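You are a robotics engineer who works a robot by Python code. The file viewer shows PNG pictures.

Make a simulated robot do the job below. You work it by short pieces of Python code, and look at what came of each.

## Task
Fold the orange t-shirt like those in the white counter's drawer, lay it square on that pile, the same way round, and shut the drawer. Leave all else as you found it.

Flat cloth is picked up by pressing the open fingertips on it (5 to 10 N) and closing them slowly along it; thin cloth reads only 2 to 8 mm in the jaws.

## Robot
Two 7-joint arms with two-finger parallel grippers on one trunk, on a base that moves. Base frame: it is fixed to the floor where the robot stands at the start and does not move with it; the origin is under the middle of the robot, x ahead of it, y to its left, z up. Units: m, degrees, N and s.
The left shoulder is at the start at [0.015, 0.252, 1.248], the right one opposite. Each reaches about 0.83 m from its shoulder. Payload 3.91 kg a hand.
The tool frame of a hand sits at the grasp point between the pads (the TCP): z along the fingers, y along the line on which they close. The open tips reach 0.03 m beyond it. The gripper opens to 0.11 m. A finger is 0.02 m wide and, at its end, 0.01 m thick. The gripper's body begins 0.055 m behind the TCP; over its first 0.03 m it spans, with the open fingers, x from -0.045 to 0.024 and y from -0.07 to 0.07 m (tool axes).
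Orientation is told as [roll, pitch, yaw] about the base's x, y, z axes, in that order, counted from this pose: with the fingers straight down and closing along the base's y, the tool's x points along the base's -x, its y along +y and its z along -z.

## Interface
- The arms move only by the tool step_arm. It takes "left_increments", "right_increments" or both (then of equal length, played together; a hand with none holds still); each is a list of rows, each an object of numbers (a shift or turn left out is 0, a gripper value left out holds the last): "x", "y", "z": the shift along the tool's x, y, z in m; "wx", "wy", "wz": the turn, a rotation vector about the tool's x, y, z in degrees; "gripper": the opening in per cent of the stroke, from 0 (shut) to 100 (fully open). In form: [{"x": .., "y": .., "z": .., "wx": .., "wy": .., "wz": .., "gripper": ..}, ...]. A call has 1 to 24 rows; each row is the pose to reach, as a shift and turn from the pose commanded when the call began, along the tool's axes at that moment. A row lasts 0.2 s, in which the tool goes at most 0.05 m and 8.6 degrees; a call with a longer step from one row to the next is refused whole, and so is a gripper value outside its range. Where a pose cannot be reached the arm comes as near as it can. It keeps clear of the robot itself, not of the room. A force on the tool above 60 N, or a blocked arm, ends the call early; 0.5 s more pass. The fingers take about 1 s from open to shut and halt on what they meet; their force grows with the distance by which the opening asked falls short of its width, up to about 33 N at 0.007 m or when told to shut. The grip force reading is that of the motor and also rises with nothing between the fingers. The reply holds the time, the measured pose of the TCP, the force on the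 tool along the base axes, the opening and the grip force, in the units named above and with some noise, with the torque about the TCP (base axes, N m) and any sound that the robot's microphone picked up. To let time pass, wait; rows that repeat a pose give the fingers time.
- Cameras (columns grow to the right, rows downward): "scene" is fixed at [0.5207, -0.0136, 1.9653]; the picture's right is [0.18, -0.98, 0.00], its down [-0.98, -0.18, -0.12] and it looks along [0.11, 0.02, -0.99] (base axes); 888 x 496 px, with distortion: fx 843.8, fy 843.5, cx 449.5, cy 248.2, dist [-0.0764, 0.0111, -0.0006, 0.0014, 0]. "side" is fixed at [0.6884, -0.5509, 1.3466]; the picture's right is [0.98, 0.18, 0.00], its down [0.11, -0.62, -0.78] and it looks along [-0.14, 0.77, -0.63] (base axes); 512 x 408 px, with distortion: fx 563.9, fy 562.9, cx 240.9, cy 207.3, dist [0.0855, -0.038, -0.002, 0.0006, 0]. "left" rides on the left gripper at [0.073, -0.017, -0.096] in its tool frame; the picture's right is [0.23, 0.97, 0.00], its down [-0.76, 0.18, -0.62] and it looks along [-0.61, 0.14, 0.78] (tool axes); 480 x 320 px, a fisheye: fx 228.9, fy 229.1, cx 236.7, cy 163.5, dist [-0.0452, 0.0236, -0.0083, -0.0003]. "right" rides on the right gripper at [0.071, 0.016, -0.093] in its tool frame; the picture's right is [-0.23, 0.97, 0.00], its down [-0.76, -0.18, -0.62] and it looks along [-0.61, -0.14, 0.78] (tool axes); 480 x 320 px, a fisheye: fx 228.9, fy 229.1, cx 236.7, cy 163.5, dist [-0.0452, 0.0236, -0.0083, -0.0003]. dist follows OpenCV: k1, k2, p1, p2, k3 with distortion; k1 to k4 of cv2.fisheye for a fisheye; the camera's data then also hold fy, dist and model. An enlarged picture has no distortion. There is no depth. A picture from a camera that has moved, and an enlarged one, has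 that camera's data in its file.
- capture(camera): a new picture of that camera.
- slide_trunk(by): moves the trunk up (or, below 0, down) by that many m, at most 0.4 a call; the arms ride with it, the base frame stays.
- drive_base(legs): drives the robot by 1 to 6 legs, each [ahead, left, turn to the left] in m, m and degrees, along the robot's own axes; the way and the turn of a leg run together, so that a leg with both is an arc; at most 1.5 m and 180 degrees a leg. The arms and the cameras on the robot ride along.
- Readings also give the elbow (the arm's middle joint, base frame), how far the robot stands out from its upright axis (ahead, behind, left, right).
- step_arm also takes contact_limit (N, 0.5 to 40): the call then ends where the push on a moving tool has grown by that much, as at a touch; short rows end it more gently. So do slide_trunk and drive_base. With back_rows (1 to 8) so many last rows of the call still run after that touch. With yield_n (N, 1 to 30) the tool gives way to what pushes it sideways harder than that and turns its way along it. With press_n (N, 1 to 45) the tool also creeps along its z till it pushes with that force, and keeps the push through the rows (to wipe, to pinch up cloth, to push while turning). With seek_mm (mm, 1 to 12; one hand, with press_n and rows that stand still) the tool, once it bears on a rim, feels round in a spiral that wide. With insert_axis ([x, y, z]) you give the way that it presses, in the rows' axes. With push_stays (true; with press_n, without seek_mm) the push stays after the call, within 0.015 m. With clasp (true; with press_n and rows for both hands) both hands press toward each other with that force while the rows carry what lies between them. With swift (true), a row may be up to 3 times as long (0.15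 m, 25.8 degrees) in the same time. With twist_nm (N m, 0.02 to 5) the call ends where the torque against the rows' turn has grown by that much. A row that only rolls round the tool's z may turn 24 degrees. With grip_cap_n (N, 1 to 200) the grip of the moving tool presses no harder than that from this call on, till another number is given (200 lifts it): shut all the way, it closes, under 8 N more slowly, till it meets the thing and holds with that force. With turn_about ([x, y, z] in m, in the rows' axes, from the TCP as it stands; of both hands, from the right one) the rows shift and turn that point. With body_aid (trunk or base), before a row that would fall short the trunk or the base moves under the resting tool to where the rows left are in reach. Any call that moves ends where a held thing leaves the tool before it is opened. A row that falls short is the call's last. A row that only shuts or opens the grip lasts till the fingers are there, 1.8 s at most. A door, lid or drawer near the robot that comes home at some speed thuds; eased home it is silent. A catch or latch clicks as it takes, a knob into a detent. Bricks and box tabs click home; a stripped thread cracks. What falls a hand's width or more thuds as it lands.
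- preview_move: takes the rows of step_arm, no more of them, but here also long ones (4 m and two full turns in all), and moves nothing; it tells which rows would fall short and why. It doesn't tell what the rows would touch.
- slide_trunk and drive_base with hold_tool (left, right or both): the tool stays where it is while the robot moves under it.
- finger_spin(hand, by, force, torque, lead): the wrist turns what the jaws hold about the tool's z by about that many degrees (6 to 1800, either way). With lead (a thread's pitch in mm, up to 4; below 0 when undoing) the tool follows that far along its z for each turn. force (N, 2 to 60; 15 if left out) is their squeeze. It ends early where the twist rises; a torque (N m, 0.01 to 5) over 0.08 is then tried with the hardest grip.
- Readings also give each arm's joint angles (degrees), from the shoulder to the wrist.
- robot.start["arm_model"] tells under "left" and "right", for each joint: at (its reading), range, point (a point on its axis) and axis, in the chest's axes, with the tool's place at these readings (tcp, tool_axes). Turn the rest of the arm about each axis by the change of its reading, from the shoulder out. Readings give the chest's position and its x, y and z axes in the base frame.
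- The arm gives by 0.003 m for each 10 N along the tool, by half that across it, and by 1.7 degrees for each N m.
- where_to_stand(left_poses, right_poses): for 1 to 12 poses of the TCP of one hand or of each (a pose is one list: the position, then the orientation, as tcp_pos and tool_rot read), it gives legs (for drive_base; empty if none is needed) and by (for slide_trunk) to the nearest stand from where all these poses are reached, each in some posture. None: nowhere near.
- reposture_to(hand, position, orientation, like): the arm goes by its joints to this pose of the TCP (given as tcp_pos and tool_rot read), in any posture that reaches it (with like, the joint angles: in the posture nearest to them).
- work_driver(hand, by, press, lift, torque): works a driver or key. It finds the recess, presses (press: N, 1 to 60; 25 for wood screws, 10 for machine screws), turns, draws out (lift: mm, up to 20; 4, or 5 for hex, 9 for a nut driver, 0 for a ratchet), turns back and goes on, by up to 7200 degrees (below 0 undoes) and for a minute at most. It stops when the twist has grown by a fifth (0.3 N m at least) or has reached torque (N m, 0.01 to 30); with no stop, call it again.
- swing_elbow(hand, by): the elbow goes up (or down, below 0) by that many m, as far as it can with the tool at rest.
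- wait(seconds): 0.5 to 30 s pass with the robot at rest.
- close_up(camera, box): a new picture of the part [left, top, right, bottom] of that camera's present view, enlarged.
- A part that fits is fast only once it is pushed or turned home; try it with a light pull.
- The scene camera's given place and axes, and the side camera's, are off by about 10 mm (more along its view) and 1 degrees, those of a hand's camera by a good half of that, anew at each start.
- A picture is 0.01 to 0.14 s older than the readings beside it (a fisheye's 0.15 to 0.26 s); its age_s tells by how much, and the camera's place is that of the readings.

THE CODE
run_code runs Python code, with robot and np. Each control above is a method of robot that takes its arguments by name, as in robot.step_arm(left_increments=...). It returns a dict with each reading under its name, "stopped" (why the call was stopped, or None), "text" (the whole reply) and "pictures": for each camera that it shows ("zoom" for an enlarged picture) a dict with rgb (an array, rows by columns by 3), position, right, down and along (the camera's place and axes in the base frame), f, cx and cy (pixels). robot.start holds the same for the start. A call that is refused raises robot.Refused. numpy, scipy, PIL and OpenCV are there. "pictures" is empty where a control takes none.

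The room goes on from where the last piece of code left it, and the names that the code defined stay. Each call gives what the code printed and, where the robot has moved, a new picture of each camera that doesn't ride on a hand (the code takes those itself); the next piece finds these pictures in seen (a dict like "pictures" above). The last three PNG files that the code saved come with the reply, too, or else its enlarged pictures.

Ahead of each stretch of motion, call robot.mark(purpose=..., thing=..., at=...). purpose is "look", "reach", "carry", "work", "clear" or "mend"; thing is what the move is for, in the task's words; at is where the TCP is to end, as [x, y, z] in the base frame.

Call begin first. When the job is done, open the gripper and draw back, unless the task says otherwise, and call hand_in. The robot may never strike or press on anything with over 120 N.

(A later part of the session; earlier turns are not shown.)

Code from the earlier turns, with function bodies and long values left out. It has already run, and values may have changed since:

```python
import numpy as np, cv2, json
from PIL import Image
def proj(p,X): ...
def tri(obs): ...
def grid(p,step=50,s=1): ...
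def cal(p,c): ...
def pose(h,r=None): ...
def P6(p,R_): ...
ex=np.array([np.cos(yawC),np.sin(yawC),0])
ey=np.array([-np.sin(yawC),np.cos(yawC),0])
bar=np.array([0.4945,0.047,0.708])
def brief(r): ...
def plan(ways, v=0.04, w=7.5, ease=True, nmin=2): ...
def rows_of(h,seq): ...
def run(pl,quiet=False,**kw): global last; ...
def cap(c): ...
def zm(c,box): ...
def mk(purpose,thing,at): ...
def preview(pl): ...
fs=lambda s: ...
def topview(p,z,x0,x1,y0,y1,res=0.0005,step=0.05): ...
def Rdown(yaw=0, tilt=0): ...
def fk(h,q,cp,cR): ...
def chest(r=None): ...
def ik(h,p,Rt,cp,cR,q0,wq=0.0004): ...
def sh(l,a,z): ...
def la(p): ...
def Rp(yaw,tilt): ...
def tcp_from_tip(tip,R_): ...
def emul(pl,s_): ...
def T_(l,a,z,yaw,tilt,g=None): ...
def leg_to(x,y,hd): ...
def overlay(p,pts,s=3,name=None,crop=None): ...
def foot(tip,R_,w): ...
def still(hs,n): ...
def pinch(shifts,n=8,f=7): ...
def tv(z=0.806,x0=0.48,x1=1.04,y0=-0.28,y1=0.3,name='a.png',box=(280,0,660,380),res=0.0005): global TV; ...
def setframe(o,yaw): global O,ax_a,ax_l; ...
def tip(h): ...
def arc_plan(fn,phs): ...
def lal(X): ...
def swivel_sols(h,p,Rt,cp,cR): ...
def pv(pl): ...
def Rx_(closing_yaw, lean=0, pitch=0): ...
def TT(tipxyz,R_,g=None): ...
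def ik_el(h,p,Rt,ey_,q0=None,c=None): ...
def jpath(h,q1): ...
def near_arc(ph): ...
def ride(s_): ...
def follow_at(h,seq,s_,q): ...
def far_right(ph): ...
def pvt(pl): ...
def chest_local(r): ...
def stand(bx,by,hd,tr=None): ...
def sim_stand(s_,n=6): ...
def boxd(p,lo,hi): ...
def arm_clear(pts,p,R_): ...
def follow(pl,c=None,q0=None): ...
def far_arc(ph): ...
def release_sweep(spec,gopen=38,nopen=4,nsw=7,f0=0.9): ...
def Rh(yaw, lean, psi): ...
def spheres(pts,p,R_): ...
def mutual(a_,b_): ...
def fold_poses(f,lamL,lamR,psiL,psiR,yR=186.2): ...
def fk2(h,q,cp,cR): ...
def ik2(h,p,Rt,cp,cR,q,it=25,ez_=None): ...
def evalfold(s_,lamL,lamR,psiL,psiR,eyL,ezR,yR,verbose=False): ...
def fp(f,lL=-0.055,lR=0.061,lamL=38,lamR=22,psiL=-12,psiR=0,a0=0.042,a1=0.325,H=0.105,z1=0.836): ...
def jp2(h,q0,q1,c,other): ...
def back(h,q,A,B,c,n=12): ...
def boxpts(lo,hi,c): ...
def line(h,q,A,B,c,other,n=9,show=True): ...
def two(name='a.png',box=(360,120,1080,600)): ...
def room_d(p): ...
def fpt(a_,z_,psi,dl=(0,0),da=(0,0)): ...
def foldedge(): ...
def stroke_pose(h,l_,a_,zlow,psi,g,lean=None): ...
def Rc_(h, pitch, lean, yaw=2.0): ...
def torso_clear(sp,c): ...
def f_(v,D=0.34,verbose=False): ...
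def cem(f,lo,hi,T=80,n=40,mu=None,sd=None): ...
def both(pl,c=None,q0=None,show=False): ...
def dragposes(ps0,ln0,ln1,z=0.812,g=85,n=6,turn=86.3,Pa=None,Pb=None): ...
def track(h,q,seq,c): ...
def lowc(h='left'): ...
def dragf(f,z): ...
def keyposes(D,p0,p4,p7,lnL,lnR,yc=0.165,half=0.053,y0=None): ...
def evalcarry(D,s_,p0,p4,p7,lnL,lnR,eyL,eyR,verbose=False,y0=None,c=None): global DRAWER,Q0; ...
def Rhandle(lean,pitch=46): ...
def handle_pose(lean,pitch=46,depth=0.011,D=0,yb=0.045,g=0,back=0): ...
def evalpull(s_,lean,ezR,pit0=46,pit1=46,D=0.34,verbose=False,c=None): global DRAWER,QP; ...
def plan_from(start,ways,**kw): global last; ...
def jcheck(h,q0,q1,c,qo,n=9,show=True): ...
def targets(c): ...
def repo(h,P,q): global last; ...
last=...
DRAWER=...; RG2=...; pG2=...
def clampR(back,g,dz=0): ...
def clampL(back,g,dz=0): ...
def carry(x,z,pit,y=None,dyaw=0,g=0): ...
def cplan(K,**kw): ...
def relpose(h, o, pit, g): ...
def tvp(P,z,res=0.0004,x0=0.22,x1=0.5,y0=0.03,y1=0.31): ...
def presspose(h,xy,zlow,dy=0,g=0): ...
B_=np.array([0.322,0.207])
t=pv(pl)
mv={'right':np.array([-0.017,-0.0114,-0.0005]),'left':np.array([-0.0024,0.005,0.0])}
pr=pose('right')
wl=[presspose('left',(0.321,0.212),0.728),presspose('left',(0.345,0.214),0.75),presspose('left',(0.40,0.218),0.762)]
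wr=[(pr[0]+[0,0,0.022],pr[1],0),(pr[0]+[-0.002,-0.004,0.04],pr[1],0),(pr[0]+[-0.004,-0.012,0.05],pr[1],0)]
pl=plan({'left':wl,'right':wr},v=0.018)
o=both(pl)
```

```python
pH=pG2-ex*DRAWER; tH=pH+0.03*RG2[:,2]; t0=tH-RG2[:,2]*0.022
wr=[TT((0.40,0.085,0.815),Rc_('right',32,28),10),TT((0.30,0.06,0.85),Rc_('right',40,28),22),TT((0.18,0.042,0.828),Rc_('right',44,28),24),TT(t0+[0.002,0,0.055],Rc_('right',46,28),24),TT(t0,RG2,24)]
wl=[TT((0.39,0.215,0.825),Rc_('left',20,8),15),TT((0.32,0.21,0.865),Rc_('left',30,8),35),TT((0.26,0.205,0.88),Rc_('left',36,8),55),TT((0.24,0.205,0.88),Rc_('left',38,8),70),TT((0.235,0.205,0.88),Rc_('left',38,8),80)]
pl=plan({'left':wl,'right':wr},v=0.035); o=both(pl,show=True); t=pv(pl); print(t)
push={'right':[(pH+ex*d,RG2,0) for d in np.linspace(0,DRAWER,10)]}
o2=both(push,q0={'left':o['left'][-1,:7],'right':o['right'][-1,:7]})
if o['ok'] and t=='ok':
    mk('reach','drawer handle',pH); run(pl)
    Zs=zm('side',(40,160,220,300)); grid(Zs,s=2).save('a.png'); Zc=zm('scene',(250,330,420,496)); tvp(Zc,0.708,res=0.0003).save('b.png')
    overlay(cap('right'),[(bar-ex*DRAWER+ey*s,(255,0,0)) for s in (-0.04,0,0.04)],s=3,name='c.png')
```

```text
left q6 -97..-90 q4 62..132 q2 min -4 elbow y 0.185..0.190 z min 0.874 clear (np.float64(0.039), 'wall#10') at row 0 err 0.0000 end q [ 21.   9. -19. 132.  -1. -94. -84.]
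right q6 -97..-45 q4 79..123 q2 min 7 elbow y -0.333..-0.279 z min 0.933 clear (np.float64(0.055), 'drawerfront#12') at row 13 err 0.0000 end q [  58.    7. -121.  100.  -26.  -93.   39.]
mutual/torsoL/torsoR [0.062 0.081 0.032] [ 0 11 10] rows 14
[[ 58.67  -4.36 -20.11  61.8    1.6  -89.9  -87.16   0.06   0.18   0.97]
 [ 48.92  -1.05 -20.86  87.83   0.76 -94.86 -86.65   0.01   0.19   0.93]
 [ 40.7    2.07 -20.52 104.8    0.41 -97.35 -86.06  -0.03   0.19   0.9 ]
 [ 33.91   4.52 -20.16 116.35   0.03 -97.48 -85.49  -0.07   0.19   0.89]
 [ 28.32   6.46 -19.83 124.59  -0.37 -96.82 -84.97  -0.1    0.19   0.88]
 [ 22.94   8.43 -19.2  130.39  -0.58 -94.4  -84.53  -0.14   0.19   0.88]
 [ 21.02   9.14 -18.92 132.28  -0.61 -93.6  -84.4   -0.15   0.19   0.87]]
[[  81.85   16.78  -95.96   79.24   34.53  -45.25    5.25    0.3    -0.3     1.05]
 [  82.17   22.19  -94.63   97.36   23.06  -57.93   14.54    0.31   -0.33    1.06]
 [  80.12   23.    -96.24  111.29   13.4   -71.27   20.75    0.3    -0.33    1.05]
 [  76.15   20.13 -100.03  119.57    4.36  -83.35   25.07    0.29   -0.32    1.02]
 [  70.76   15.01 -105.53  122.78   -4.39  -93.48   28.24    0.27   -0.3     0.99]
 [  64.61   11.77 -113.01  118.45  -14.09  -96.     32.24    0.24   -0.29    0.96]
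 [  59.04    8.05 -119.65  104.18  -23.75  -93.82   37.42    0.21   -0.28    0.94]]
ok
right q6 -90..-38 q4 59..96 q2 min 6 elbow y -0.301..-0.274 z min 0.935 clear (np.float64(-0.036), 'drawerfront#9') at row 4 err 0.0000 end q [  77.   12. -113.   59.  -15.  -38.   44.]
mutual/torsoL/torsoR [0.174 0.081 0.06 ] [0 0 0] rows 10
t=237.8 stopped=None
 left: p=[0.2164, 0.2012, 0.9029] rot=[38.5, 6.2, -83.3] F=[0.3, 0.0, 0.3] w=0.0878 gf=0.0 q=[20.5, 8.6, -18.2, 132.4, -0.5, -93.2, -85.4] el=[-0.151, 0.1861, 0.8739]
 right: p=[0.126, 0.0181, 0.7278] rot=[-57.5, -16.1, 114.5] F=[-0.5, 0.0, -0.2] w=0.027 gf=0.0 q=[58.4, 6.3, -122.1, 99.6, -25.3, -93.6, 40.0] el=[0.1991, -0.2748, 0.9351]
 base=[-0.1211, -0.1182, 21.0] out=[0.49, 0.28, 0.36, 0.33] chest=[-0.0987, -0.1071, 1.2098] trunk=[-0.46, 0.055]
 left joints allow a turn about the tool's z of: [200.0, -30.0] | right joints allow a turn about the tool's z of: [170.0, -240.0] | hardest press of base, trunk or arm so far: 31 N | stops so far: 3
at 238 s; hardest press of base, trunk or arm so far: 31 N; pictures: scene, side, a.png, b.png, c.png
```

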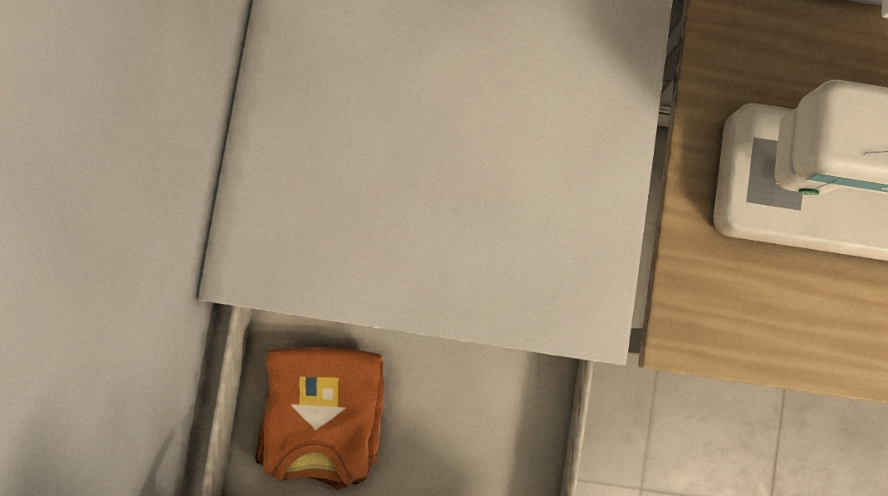

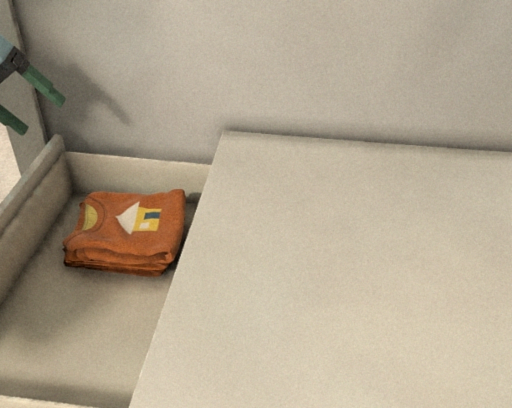

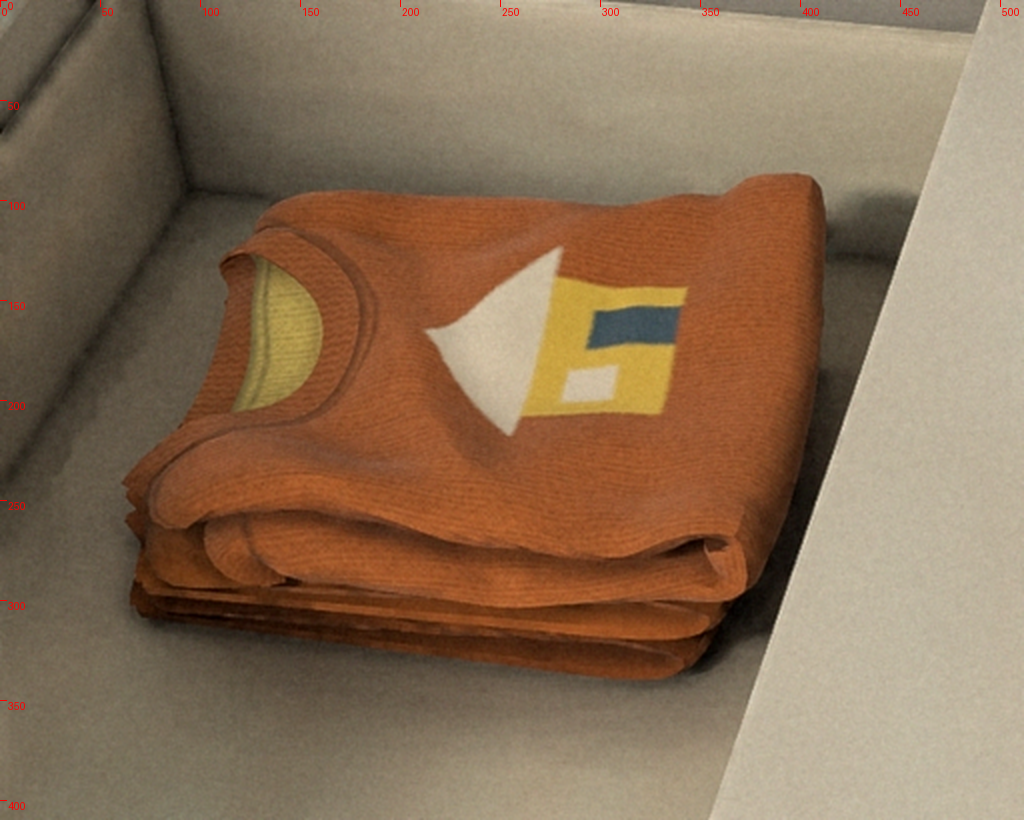

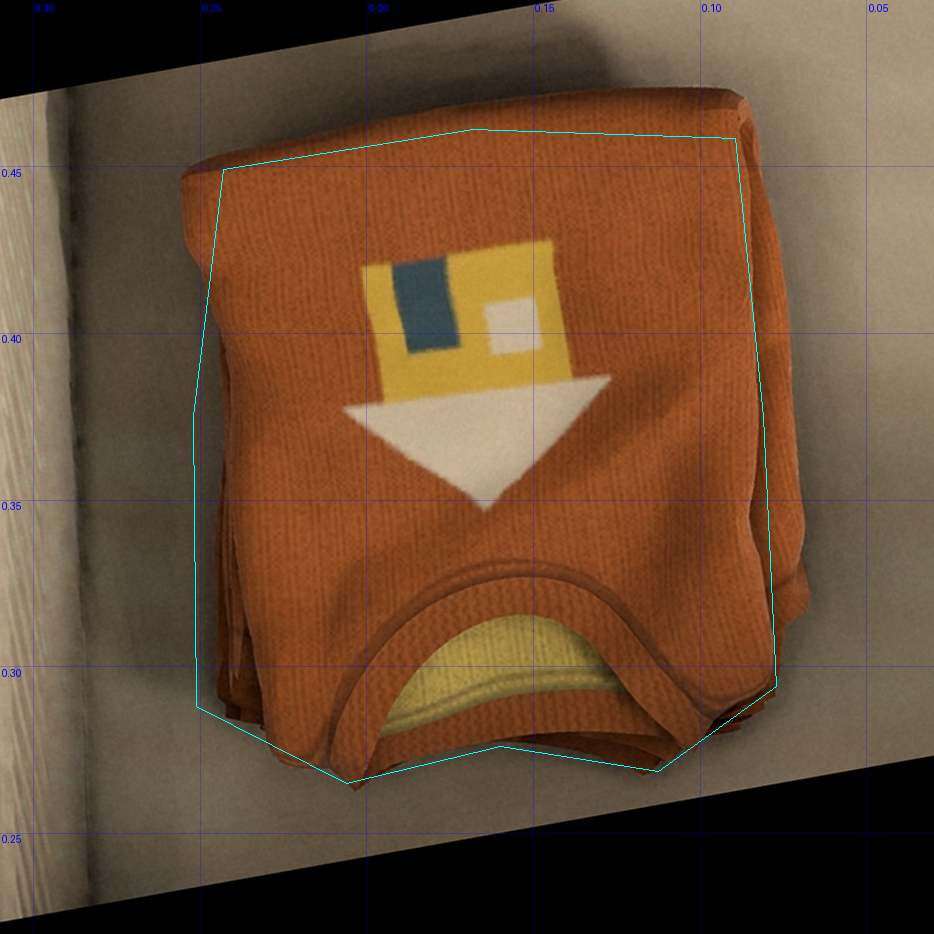

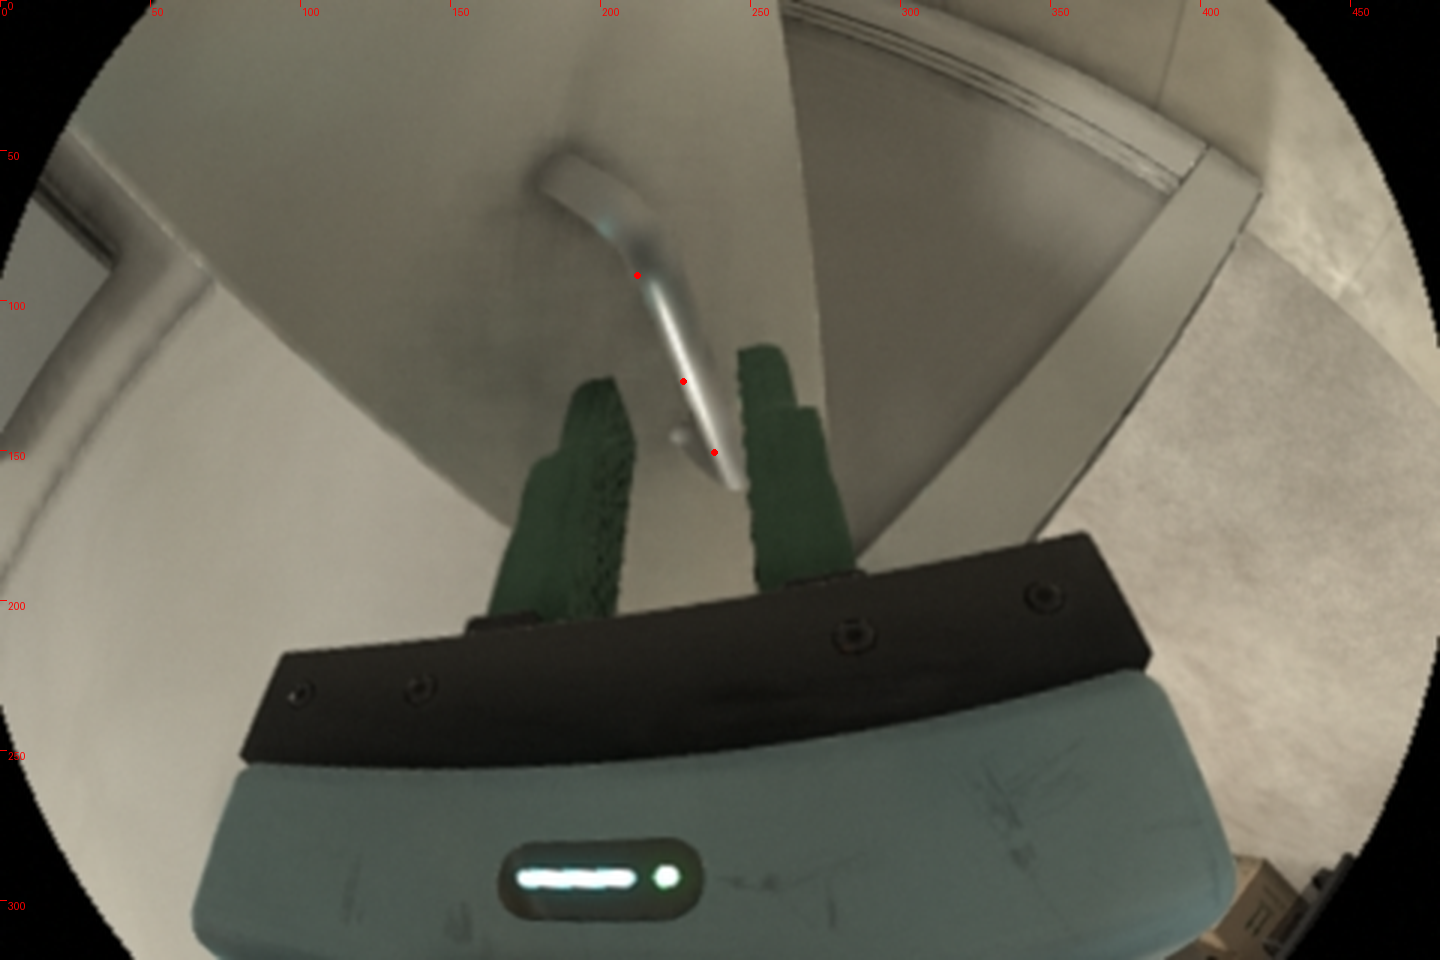

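```python
def sc(px,py,res=0.0003): return proj(Zc,np.array([0.5-py*res,0.31-px*res,0.708]))
for nm,s_,c_ in (('roof apex',(212,165),(485,511)),('roof L',(281,123),(343,409)),('roof R',(256,218),(612,376)),('house TL',(343,144),(362,267)),('house TR',(331,207),(552,240)),('fold L',(402,88),(186,172)),('fold R',(364,270),(742,100))):
    print(nm,tri([(Zs,s_),(Zc,sc(*c_))])[0])
mk('reach','drawer handle',pH)
run(plan({'right':[(pH,RG2,24)]},v=0.008),contact_limit=6,quiet=True); print(last['stopped'],last['right_contact_force'])
mk('work','drawer',pG2)
run({'right':[(*pose('right'),0)]},quiet=True); print(last['right_grip_width'],last['right_finger_force'],last['right_contact_force'],last['right_tcp_pos'])
DR0=DRAWER; DRAWER=0
if 0.006<last['right_grip_width']<0.014:
    p,R_=pose('right'); d=(pG2-p)@ex
    pl=plan({'right':[(p+ex*(d-0.014),R_,0)]},v=0.02); o=both(pl); t=pv(pl); print(t)
    if t=='ok':
        run(pl,yield_n=8)
        if not last['stopped']:
            p,R_=pose('right'); d=(pG2-p)@ex
            run({'right':[(p+ex*s,R_,0) for s in np.arange(0.002,d+0.0045,0.002)]},contact_limit=6)
            print('left to shut',(pG2-pose('right')[0])@ex)
```

```text
roof apex [0.3493 0.1638 0.7172]
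roof L [0.3803 0.2052 0.7223]
roof R [0.3891 0.1264 0.7129]
house TL [0.4215 0.2006 0.7151]
house TR [0.4297 0.1444 0.7125]
fold L [0.4489 0.2503 0.7259]
fold R [0.4695 0.086  0.7222]
None [-0.5, 0.1, -0.4]
0.0097 32.9 [-1.7, 1.3, -0.1] [0.1413, 0.0283, 0.7154]
right q6 -89..-41 q4 62..95 q2 min 6 elbow y -0.298..-0.273 z min 0.939 clear (np.float64(0.045), 'counter#12') at row 17 err 0.0000 end q [  77.   13. -114.   62.  -14.  -41.   44.]
mutual/torsoL/torsoR [0.173 0.078 0.069] [0 0 0] rows 18
ok
t=243.6 stopped=None
 left: p=[0.2162, 0.2009, 0.9024] rot=[38.4, 6.2, -83.3] F=[0.2, -0.2, 0.1] w=0.0878 gf=0.0 q=[20.5, 8.6, -18.2, 132.4, -0.5, -93.1, -85.4] el=[-0.151, 0.1861, 0.8739]
 right: p=[0.4672, 0.0356, 0.7163] rot=[-57.1, -15.5, 114.1] F=[-1.9, -4.1, 3.3] w=0.0097 gf=33.3 q=[73.6, 14.1, -106.6, 62.6, -15.5, -40.2, 37.9] el=[0.2741, -0.291, 1.005]
 base=[-0.1211, -0.1182, 21.0] out=[0.64, 0.28, 0.36, 0.38] chest=[-0.099, -0.1074, 1.2098] trunk=[-0.46, 0.055]
 right joints allow a turn about the tool's z of: [230.0, -240.0] | hardest press of base, trunk or arm so far: 31 N | stops so far: 3
t=246.3 stopped=stopped in row 9 (right hand): the force on the tool changed by as much as was asked; the commanded pose now lies on the row's line, as far along as the tool got
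 left: p=[0.2161, 0.2009, 0.903] rot=[38.5, 6.2, -83.3] F=[0.1, -0.1, 0.3] w=0.0878 gf=0.0 q=[20.5, 8.6, -18.2, 132.4, -0.5, -93.2, -85.4] el=[-0.151, 0.1861, 0.8739]
 right: p=[0.4821, 0.0357, 0.7164] rot=[-57.1, -15.4, 114.1] F=[-3.7, -4.8, 2.6] w=0.0097 gf=32.8 q=[73.8, 13.2, -105.9, 58.8, -15.4, -37.2, 37.8] el=[0.274, -0.285, 1.006]
 base=[-0.1211, -0.1182, 21.0] out=[0.65, 0.28, 0.36, 0.38] chest=[-0.0992, -0.1075, 1.2099] trunk=[-0.46, 0.055]
 right joints allow a turn about the tool's z of: [230.0, -240.0] | heard: thud | hardest press of base, trunk or arm so far: 31 N | stops so far: 3 | stopped in row 9 (right hand): the force on the tool changed by as much as was asked; the commanded pose now lies on the row's line, as far along as the tool got
left to shut -0.0008850720339114294
at 246 s; hardest press of base, trunk or arm so far: 31 N; pictures: scene, side
```

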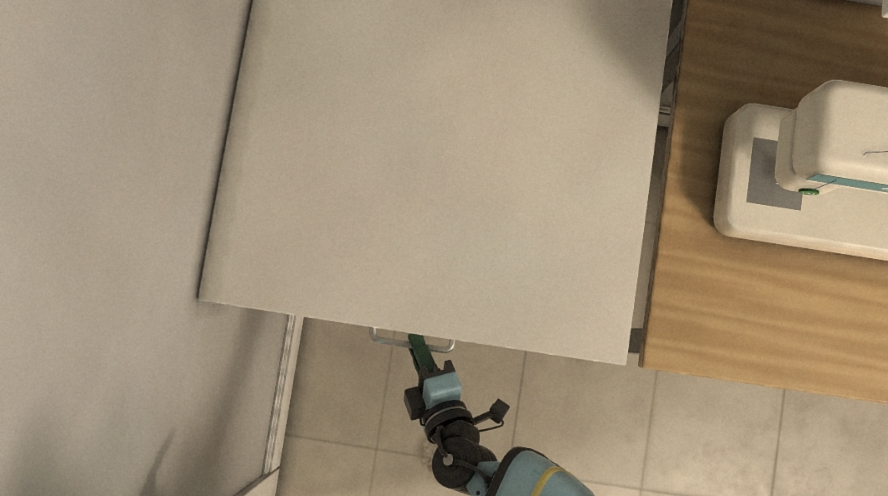

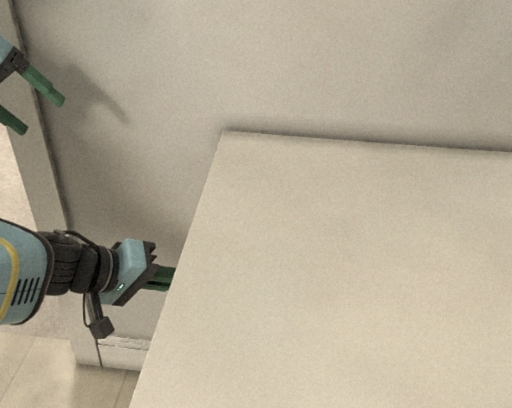

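```python
p,R_=pose('right'); end=(p-R_[:,2]*0.06-ex*0.09+np.array([0,-0.03,0.04]),R_,80)
mk('clear','drawer handle',end[0])
run({'right':[(p,R_,22)]},quiet=True); print(last['right_grip_width'],last['right_contact_force'])
pl=plan({'right':[(p-R_[:,2]*0.035,R_,24),end]},v=0.03); o=both(pl)
if o['ok']:
    run(pl)
    Rr=cap('right'); overlay(Rr,[(bar+ey*s,(255,0,0)) for s in (-0.04,0,0.04)],s=3,name='a.png'); grid(cap('left'),s=3).save('b.png')
    Zc=zm('scene',(330,290,490,380)); overlay(Zc,[(bar+ey*s,(255,0,0)) for s in (-0.04,0,0.04)],s=1,name='c.png')
    d=np.abs(cap('scene')['rgb'].astype(int)-robot.start['pictures']['scene']['rgb'].astype(int)).sum(2); Image.fromarray(np.clip(d*2,0,255).astype(np.uint8)).save('c.png')
```

```text
0.0238 [-0.5, 0.0, -0.6]
right q6 -67..-40 q4 65..105 q2 min 16 elbow y -0.382..-0.300 z min 1.010 clear (np.float64(0.039), 'counter#12') at row 0 err 0.0000 end q [  75.   30. -109.  105.  -16.  -67.   32.]
mutual/torsoL/torsoR [0.208 0.078 0.181] [6 0 0] rows 7
t=249.5 stopped=None
 left: p=[0.2165, 0.2012, 0.9027] rot=[38.4, 6.1, -83.3] F=[0.1, 0.0, 0.1] w=0.0878 gf=0.0 q=[20.5, 8.6, -18.1, 132.5, -0.5, -93.2, -85.4] el=[-0.1509, 0.1859, 0.8731]
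 right: p=[0.3511, -0.025, 0.7876] rot=[-57.0, -15.4, 114.0] F=[-0.4, 0.0, -0.2] w=0.0882 gf=0.0 q=[74.7, 30.2, -108.6, 105.0, -15.3, -66.7, 31.4] el=[0.2879, -0.382, 1.0251]
 base=[-0.1211, -0.1182, 21.0] out=[0.53, 0.28, 0.36, 0.46] chest=[-0.0986, -0.1072, 1.2095] trunk=[-0.46, 0.055]
 right joints allow a turn about the tool's z of: [230.0, -240.0] | hardest press of base, trunk or arm so far: 31 N | stops so far: 3
at 250 s; hardest press of base, trunk or arm so far: 31 N; pictures: scene, side, a.png, b.png, c.png
```

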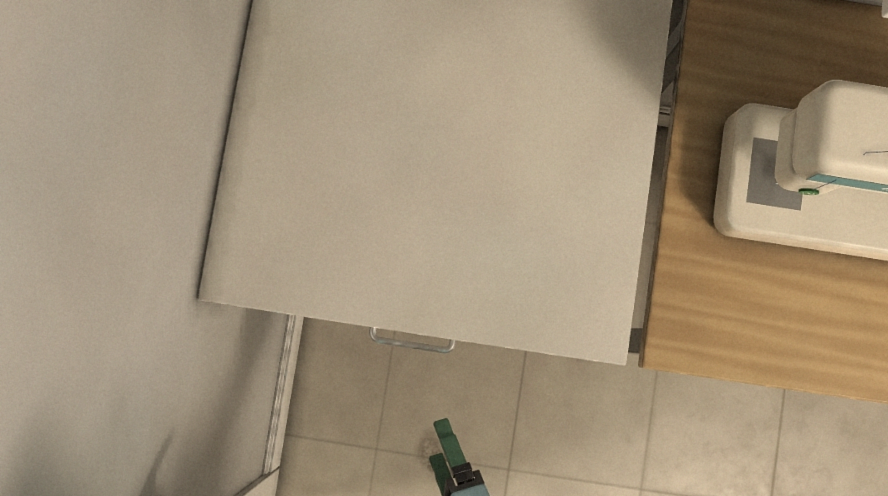

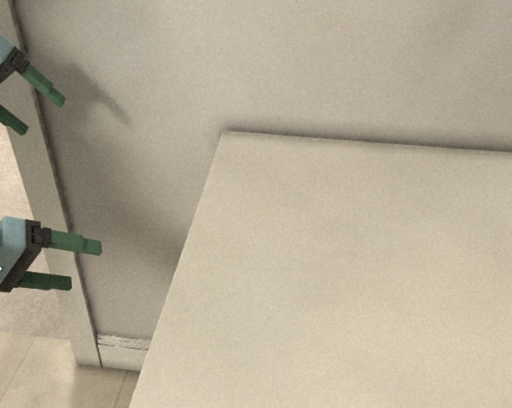

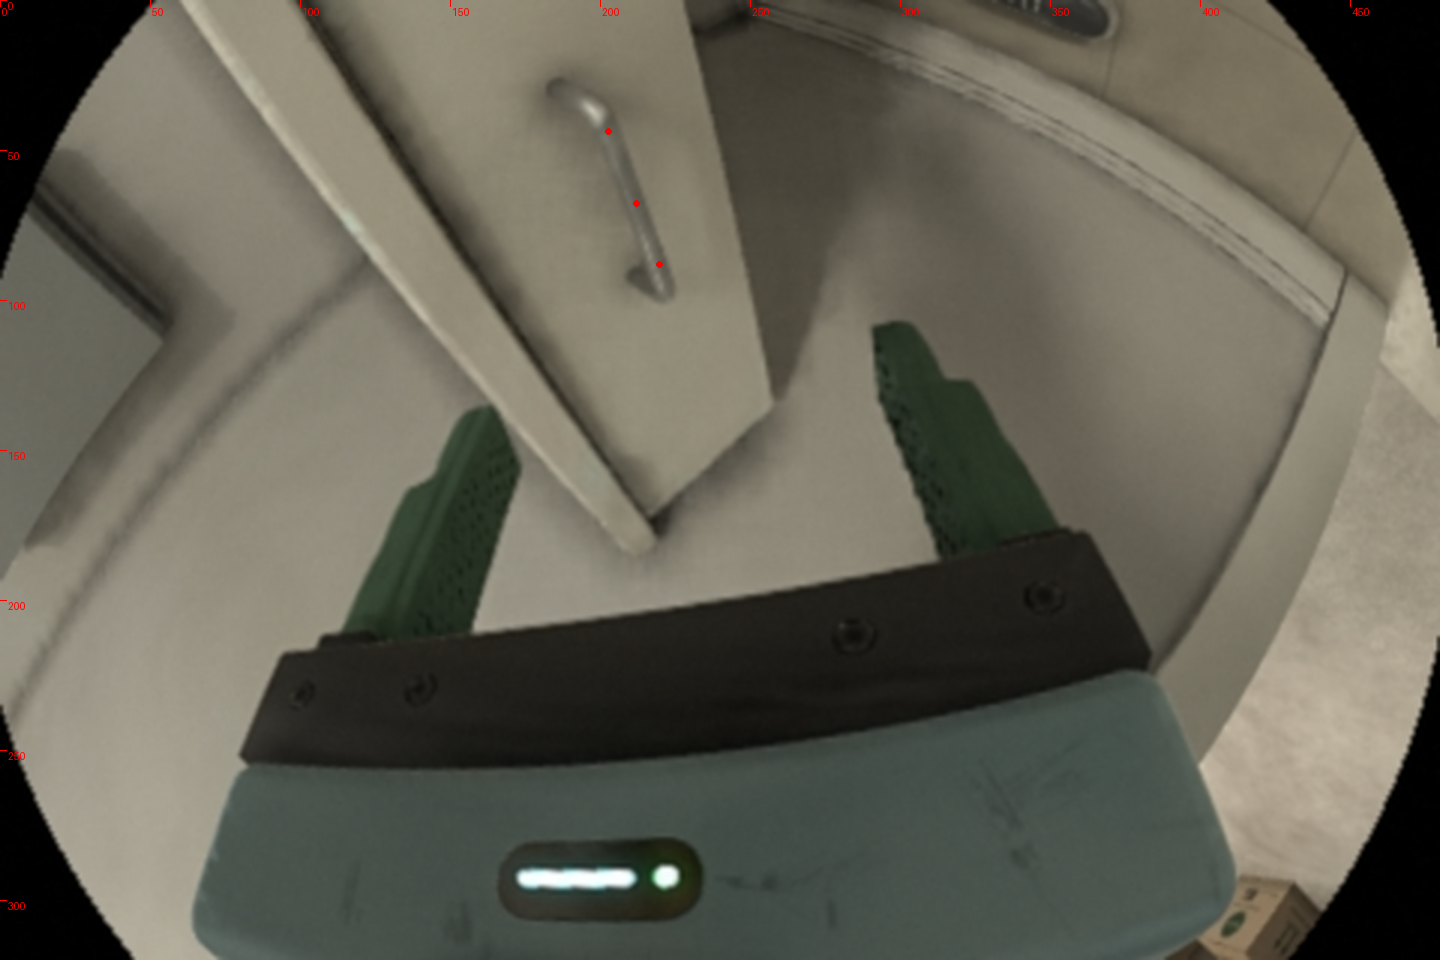

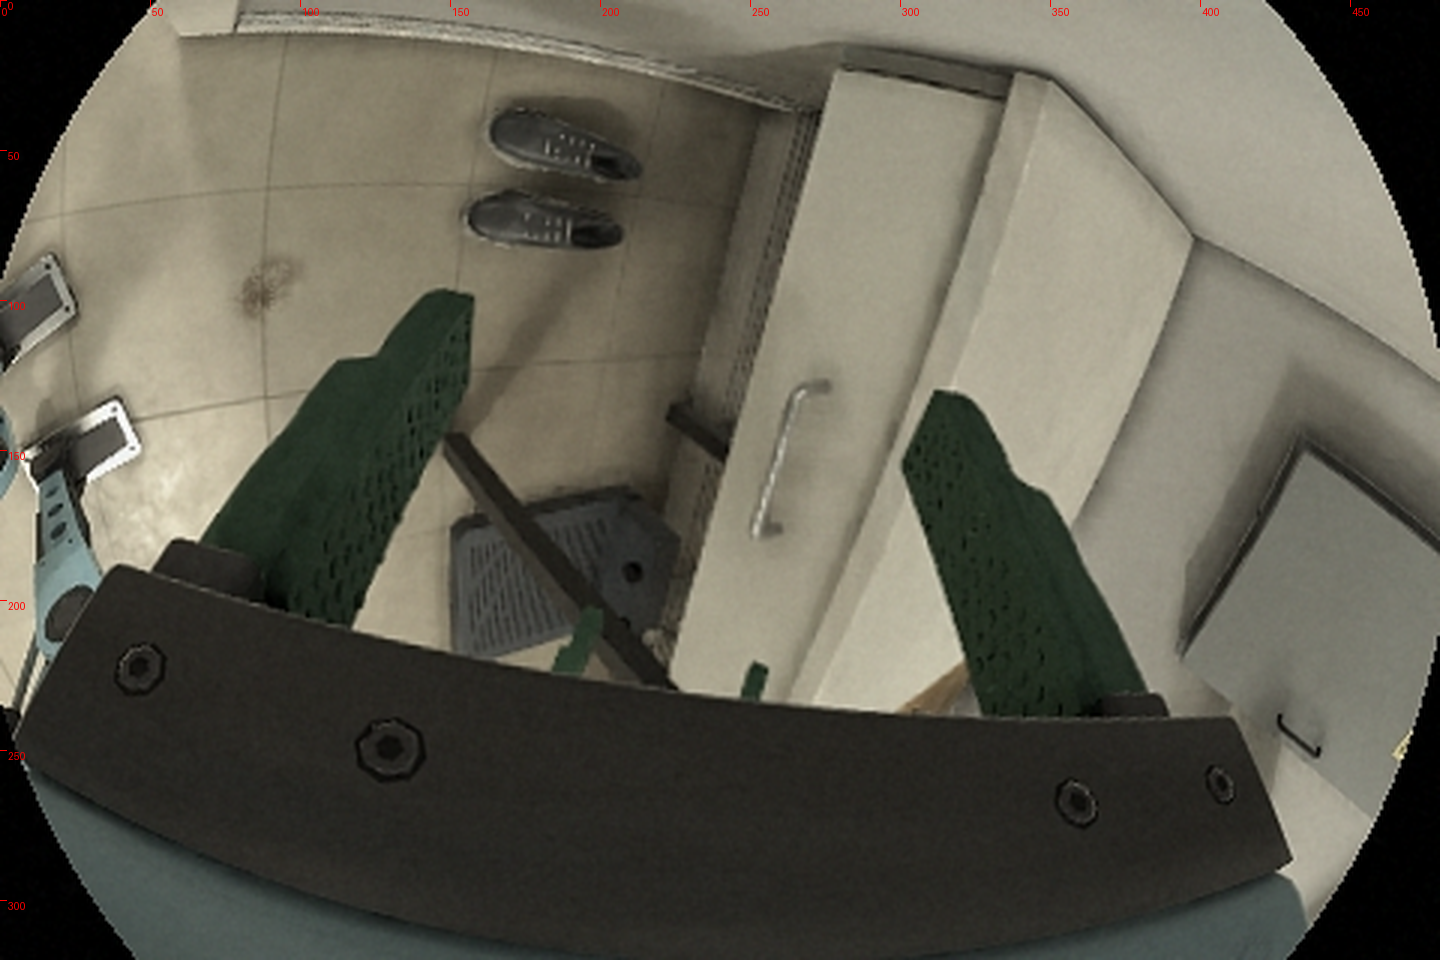

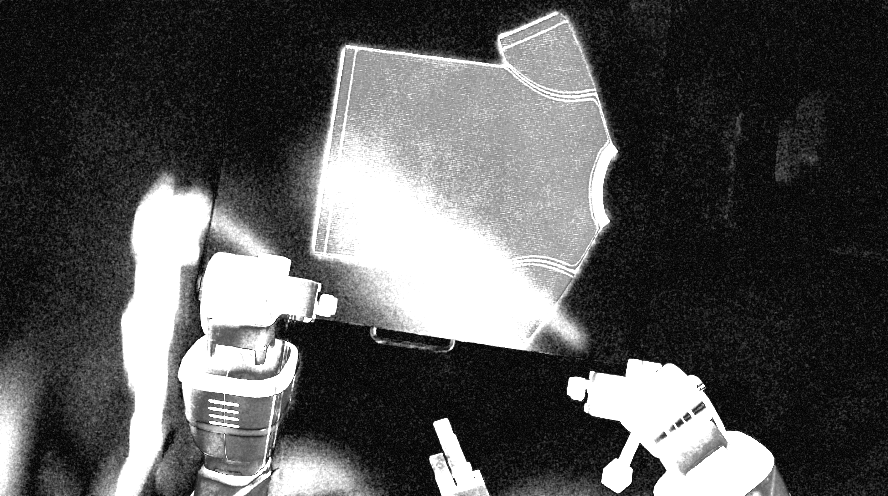

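```python
A=robot.start['pictures']['scene']['rgb']; B=cap('scene')['rgb']
W=Image.new('RGB',(1440,480))
for i,im in enumerate((A,B)): W.paste(Image.fromarray(im[310:370,365:455]).resize((720,480),Image.BICUBIC),(720*i,0))
W.save('a.png')
for im in (A,B): print(im[336:358,405:420].astype(float).mean((1,2)).round().astype(int).tolist())
```

```text
[111, 111, 113, 114, 115, 109, 98, 93, 96, 95, 91, 88, 98, 112, 115, 115, 115, 115, 115, 116, 117, 118]
[113, 113, 114, 115, 115, 114, 106, 104, 107, 113, 112, 104, 100, 114, 118, 116, 115, 115, 117, 117, 117, 118]
at 250 s; hardest press of base, trunk or arm so far: 31 N; pictures: a.png
```

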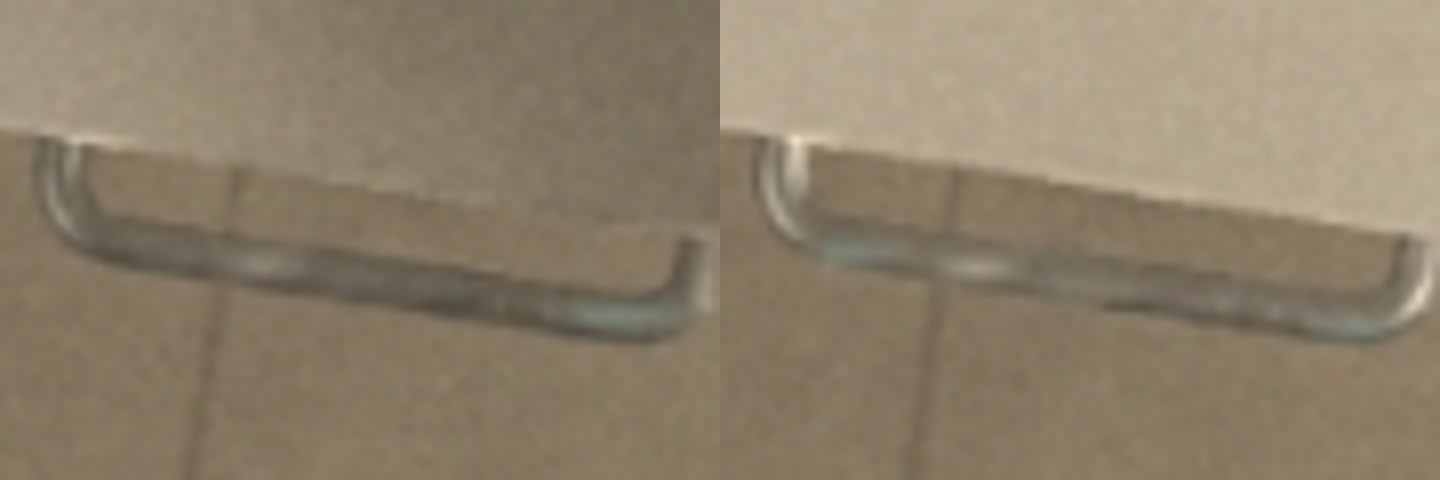

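Request:
hand_in()

```text
Handed in.
```

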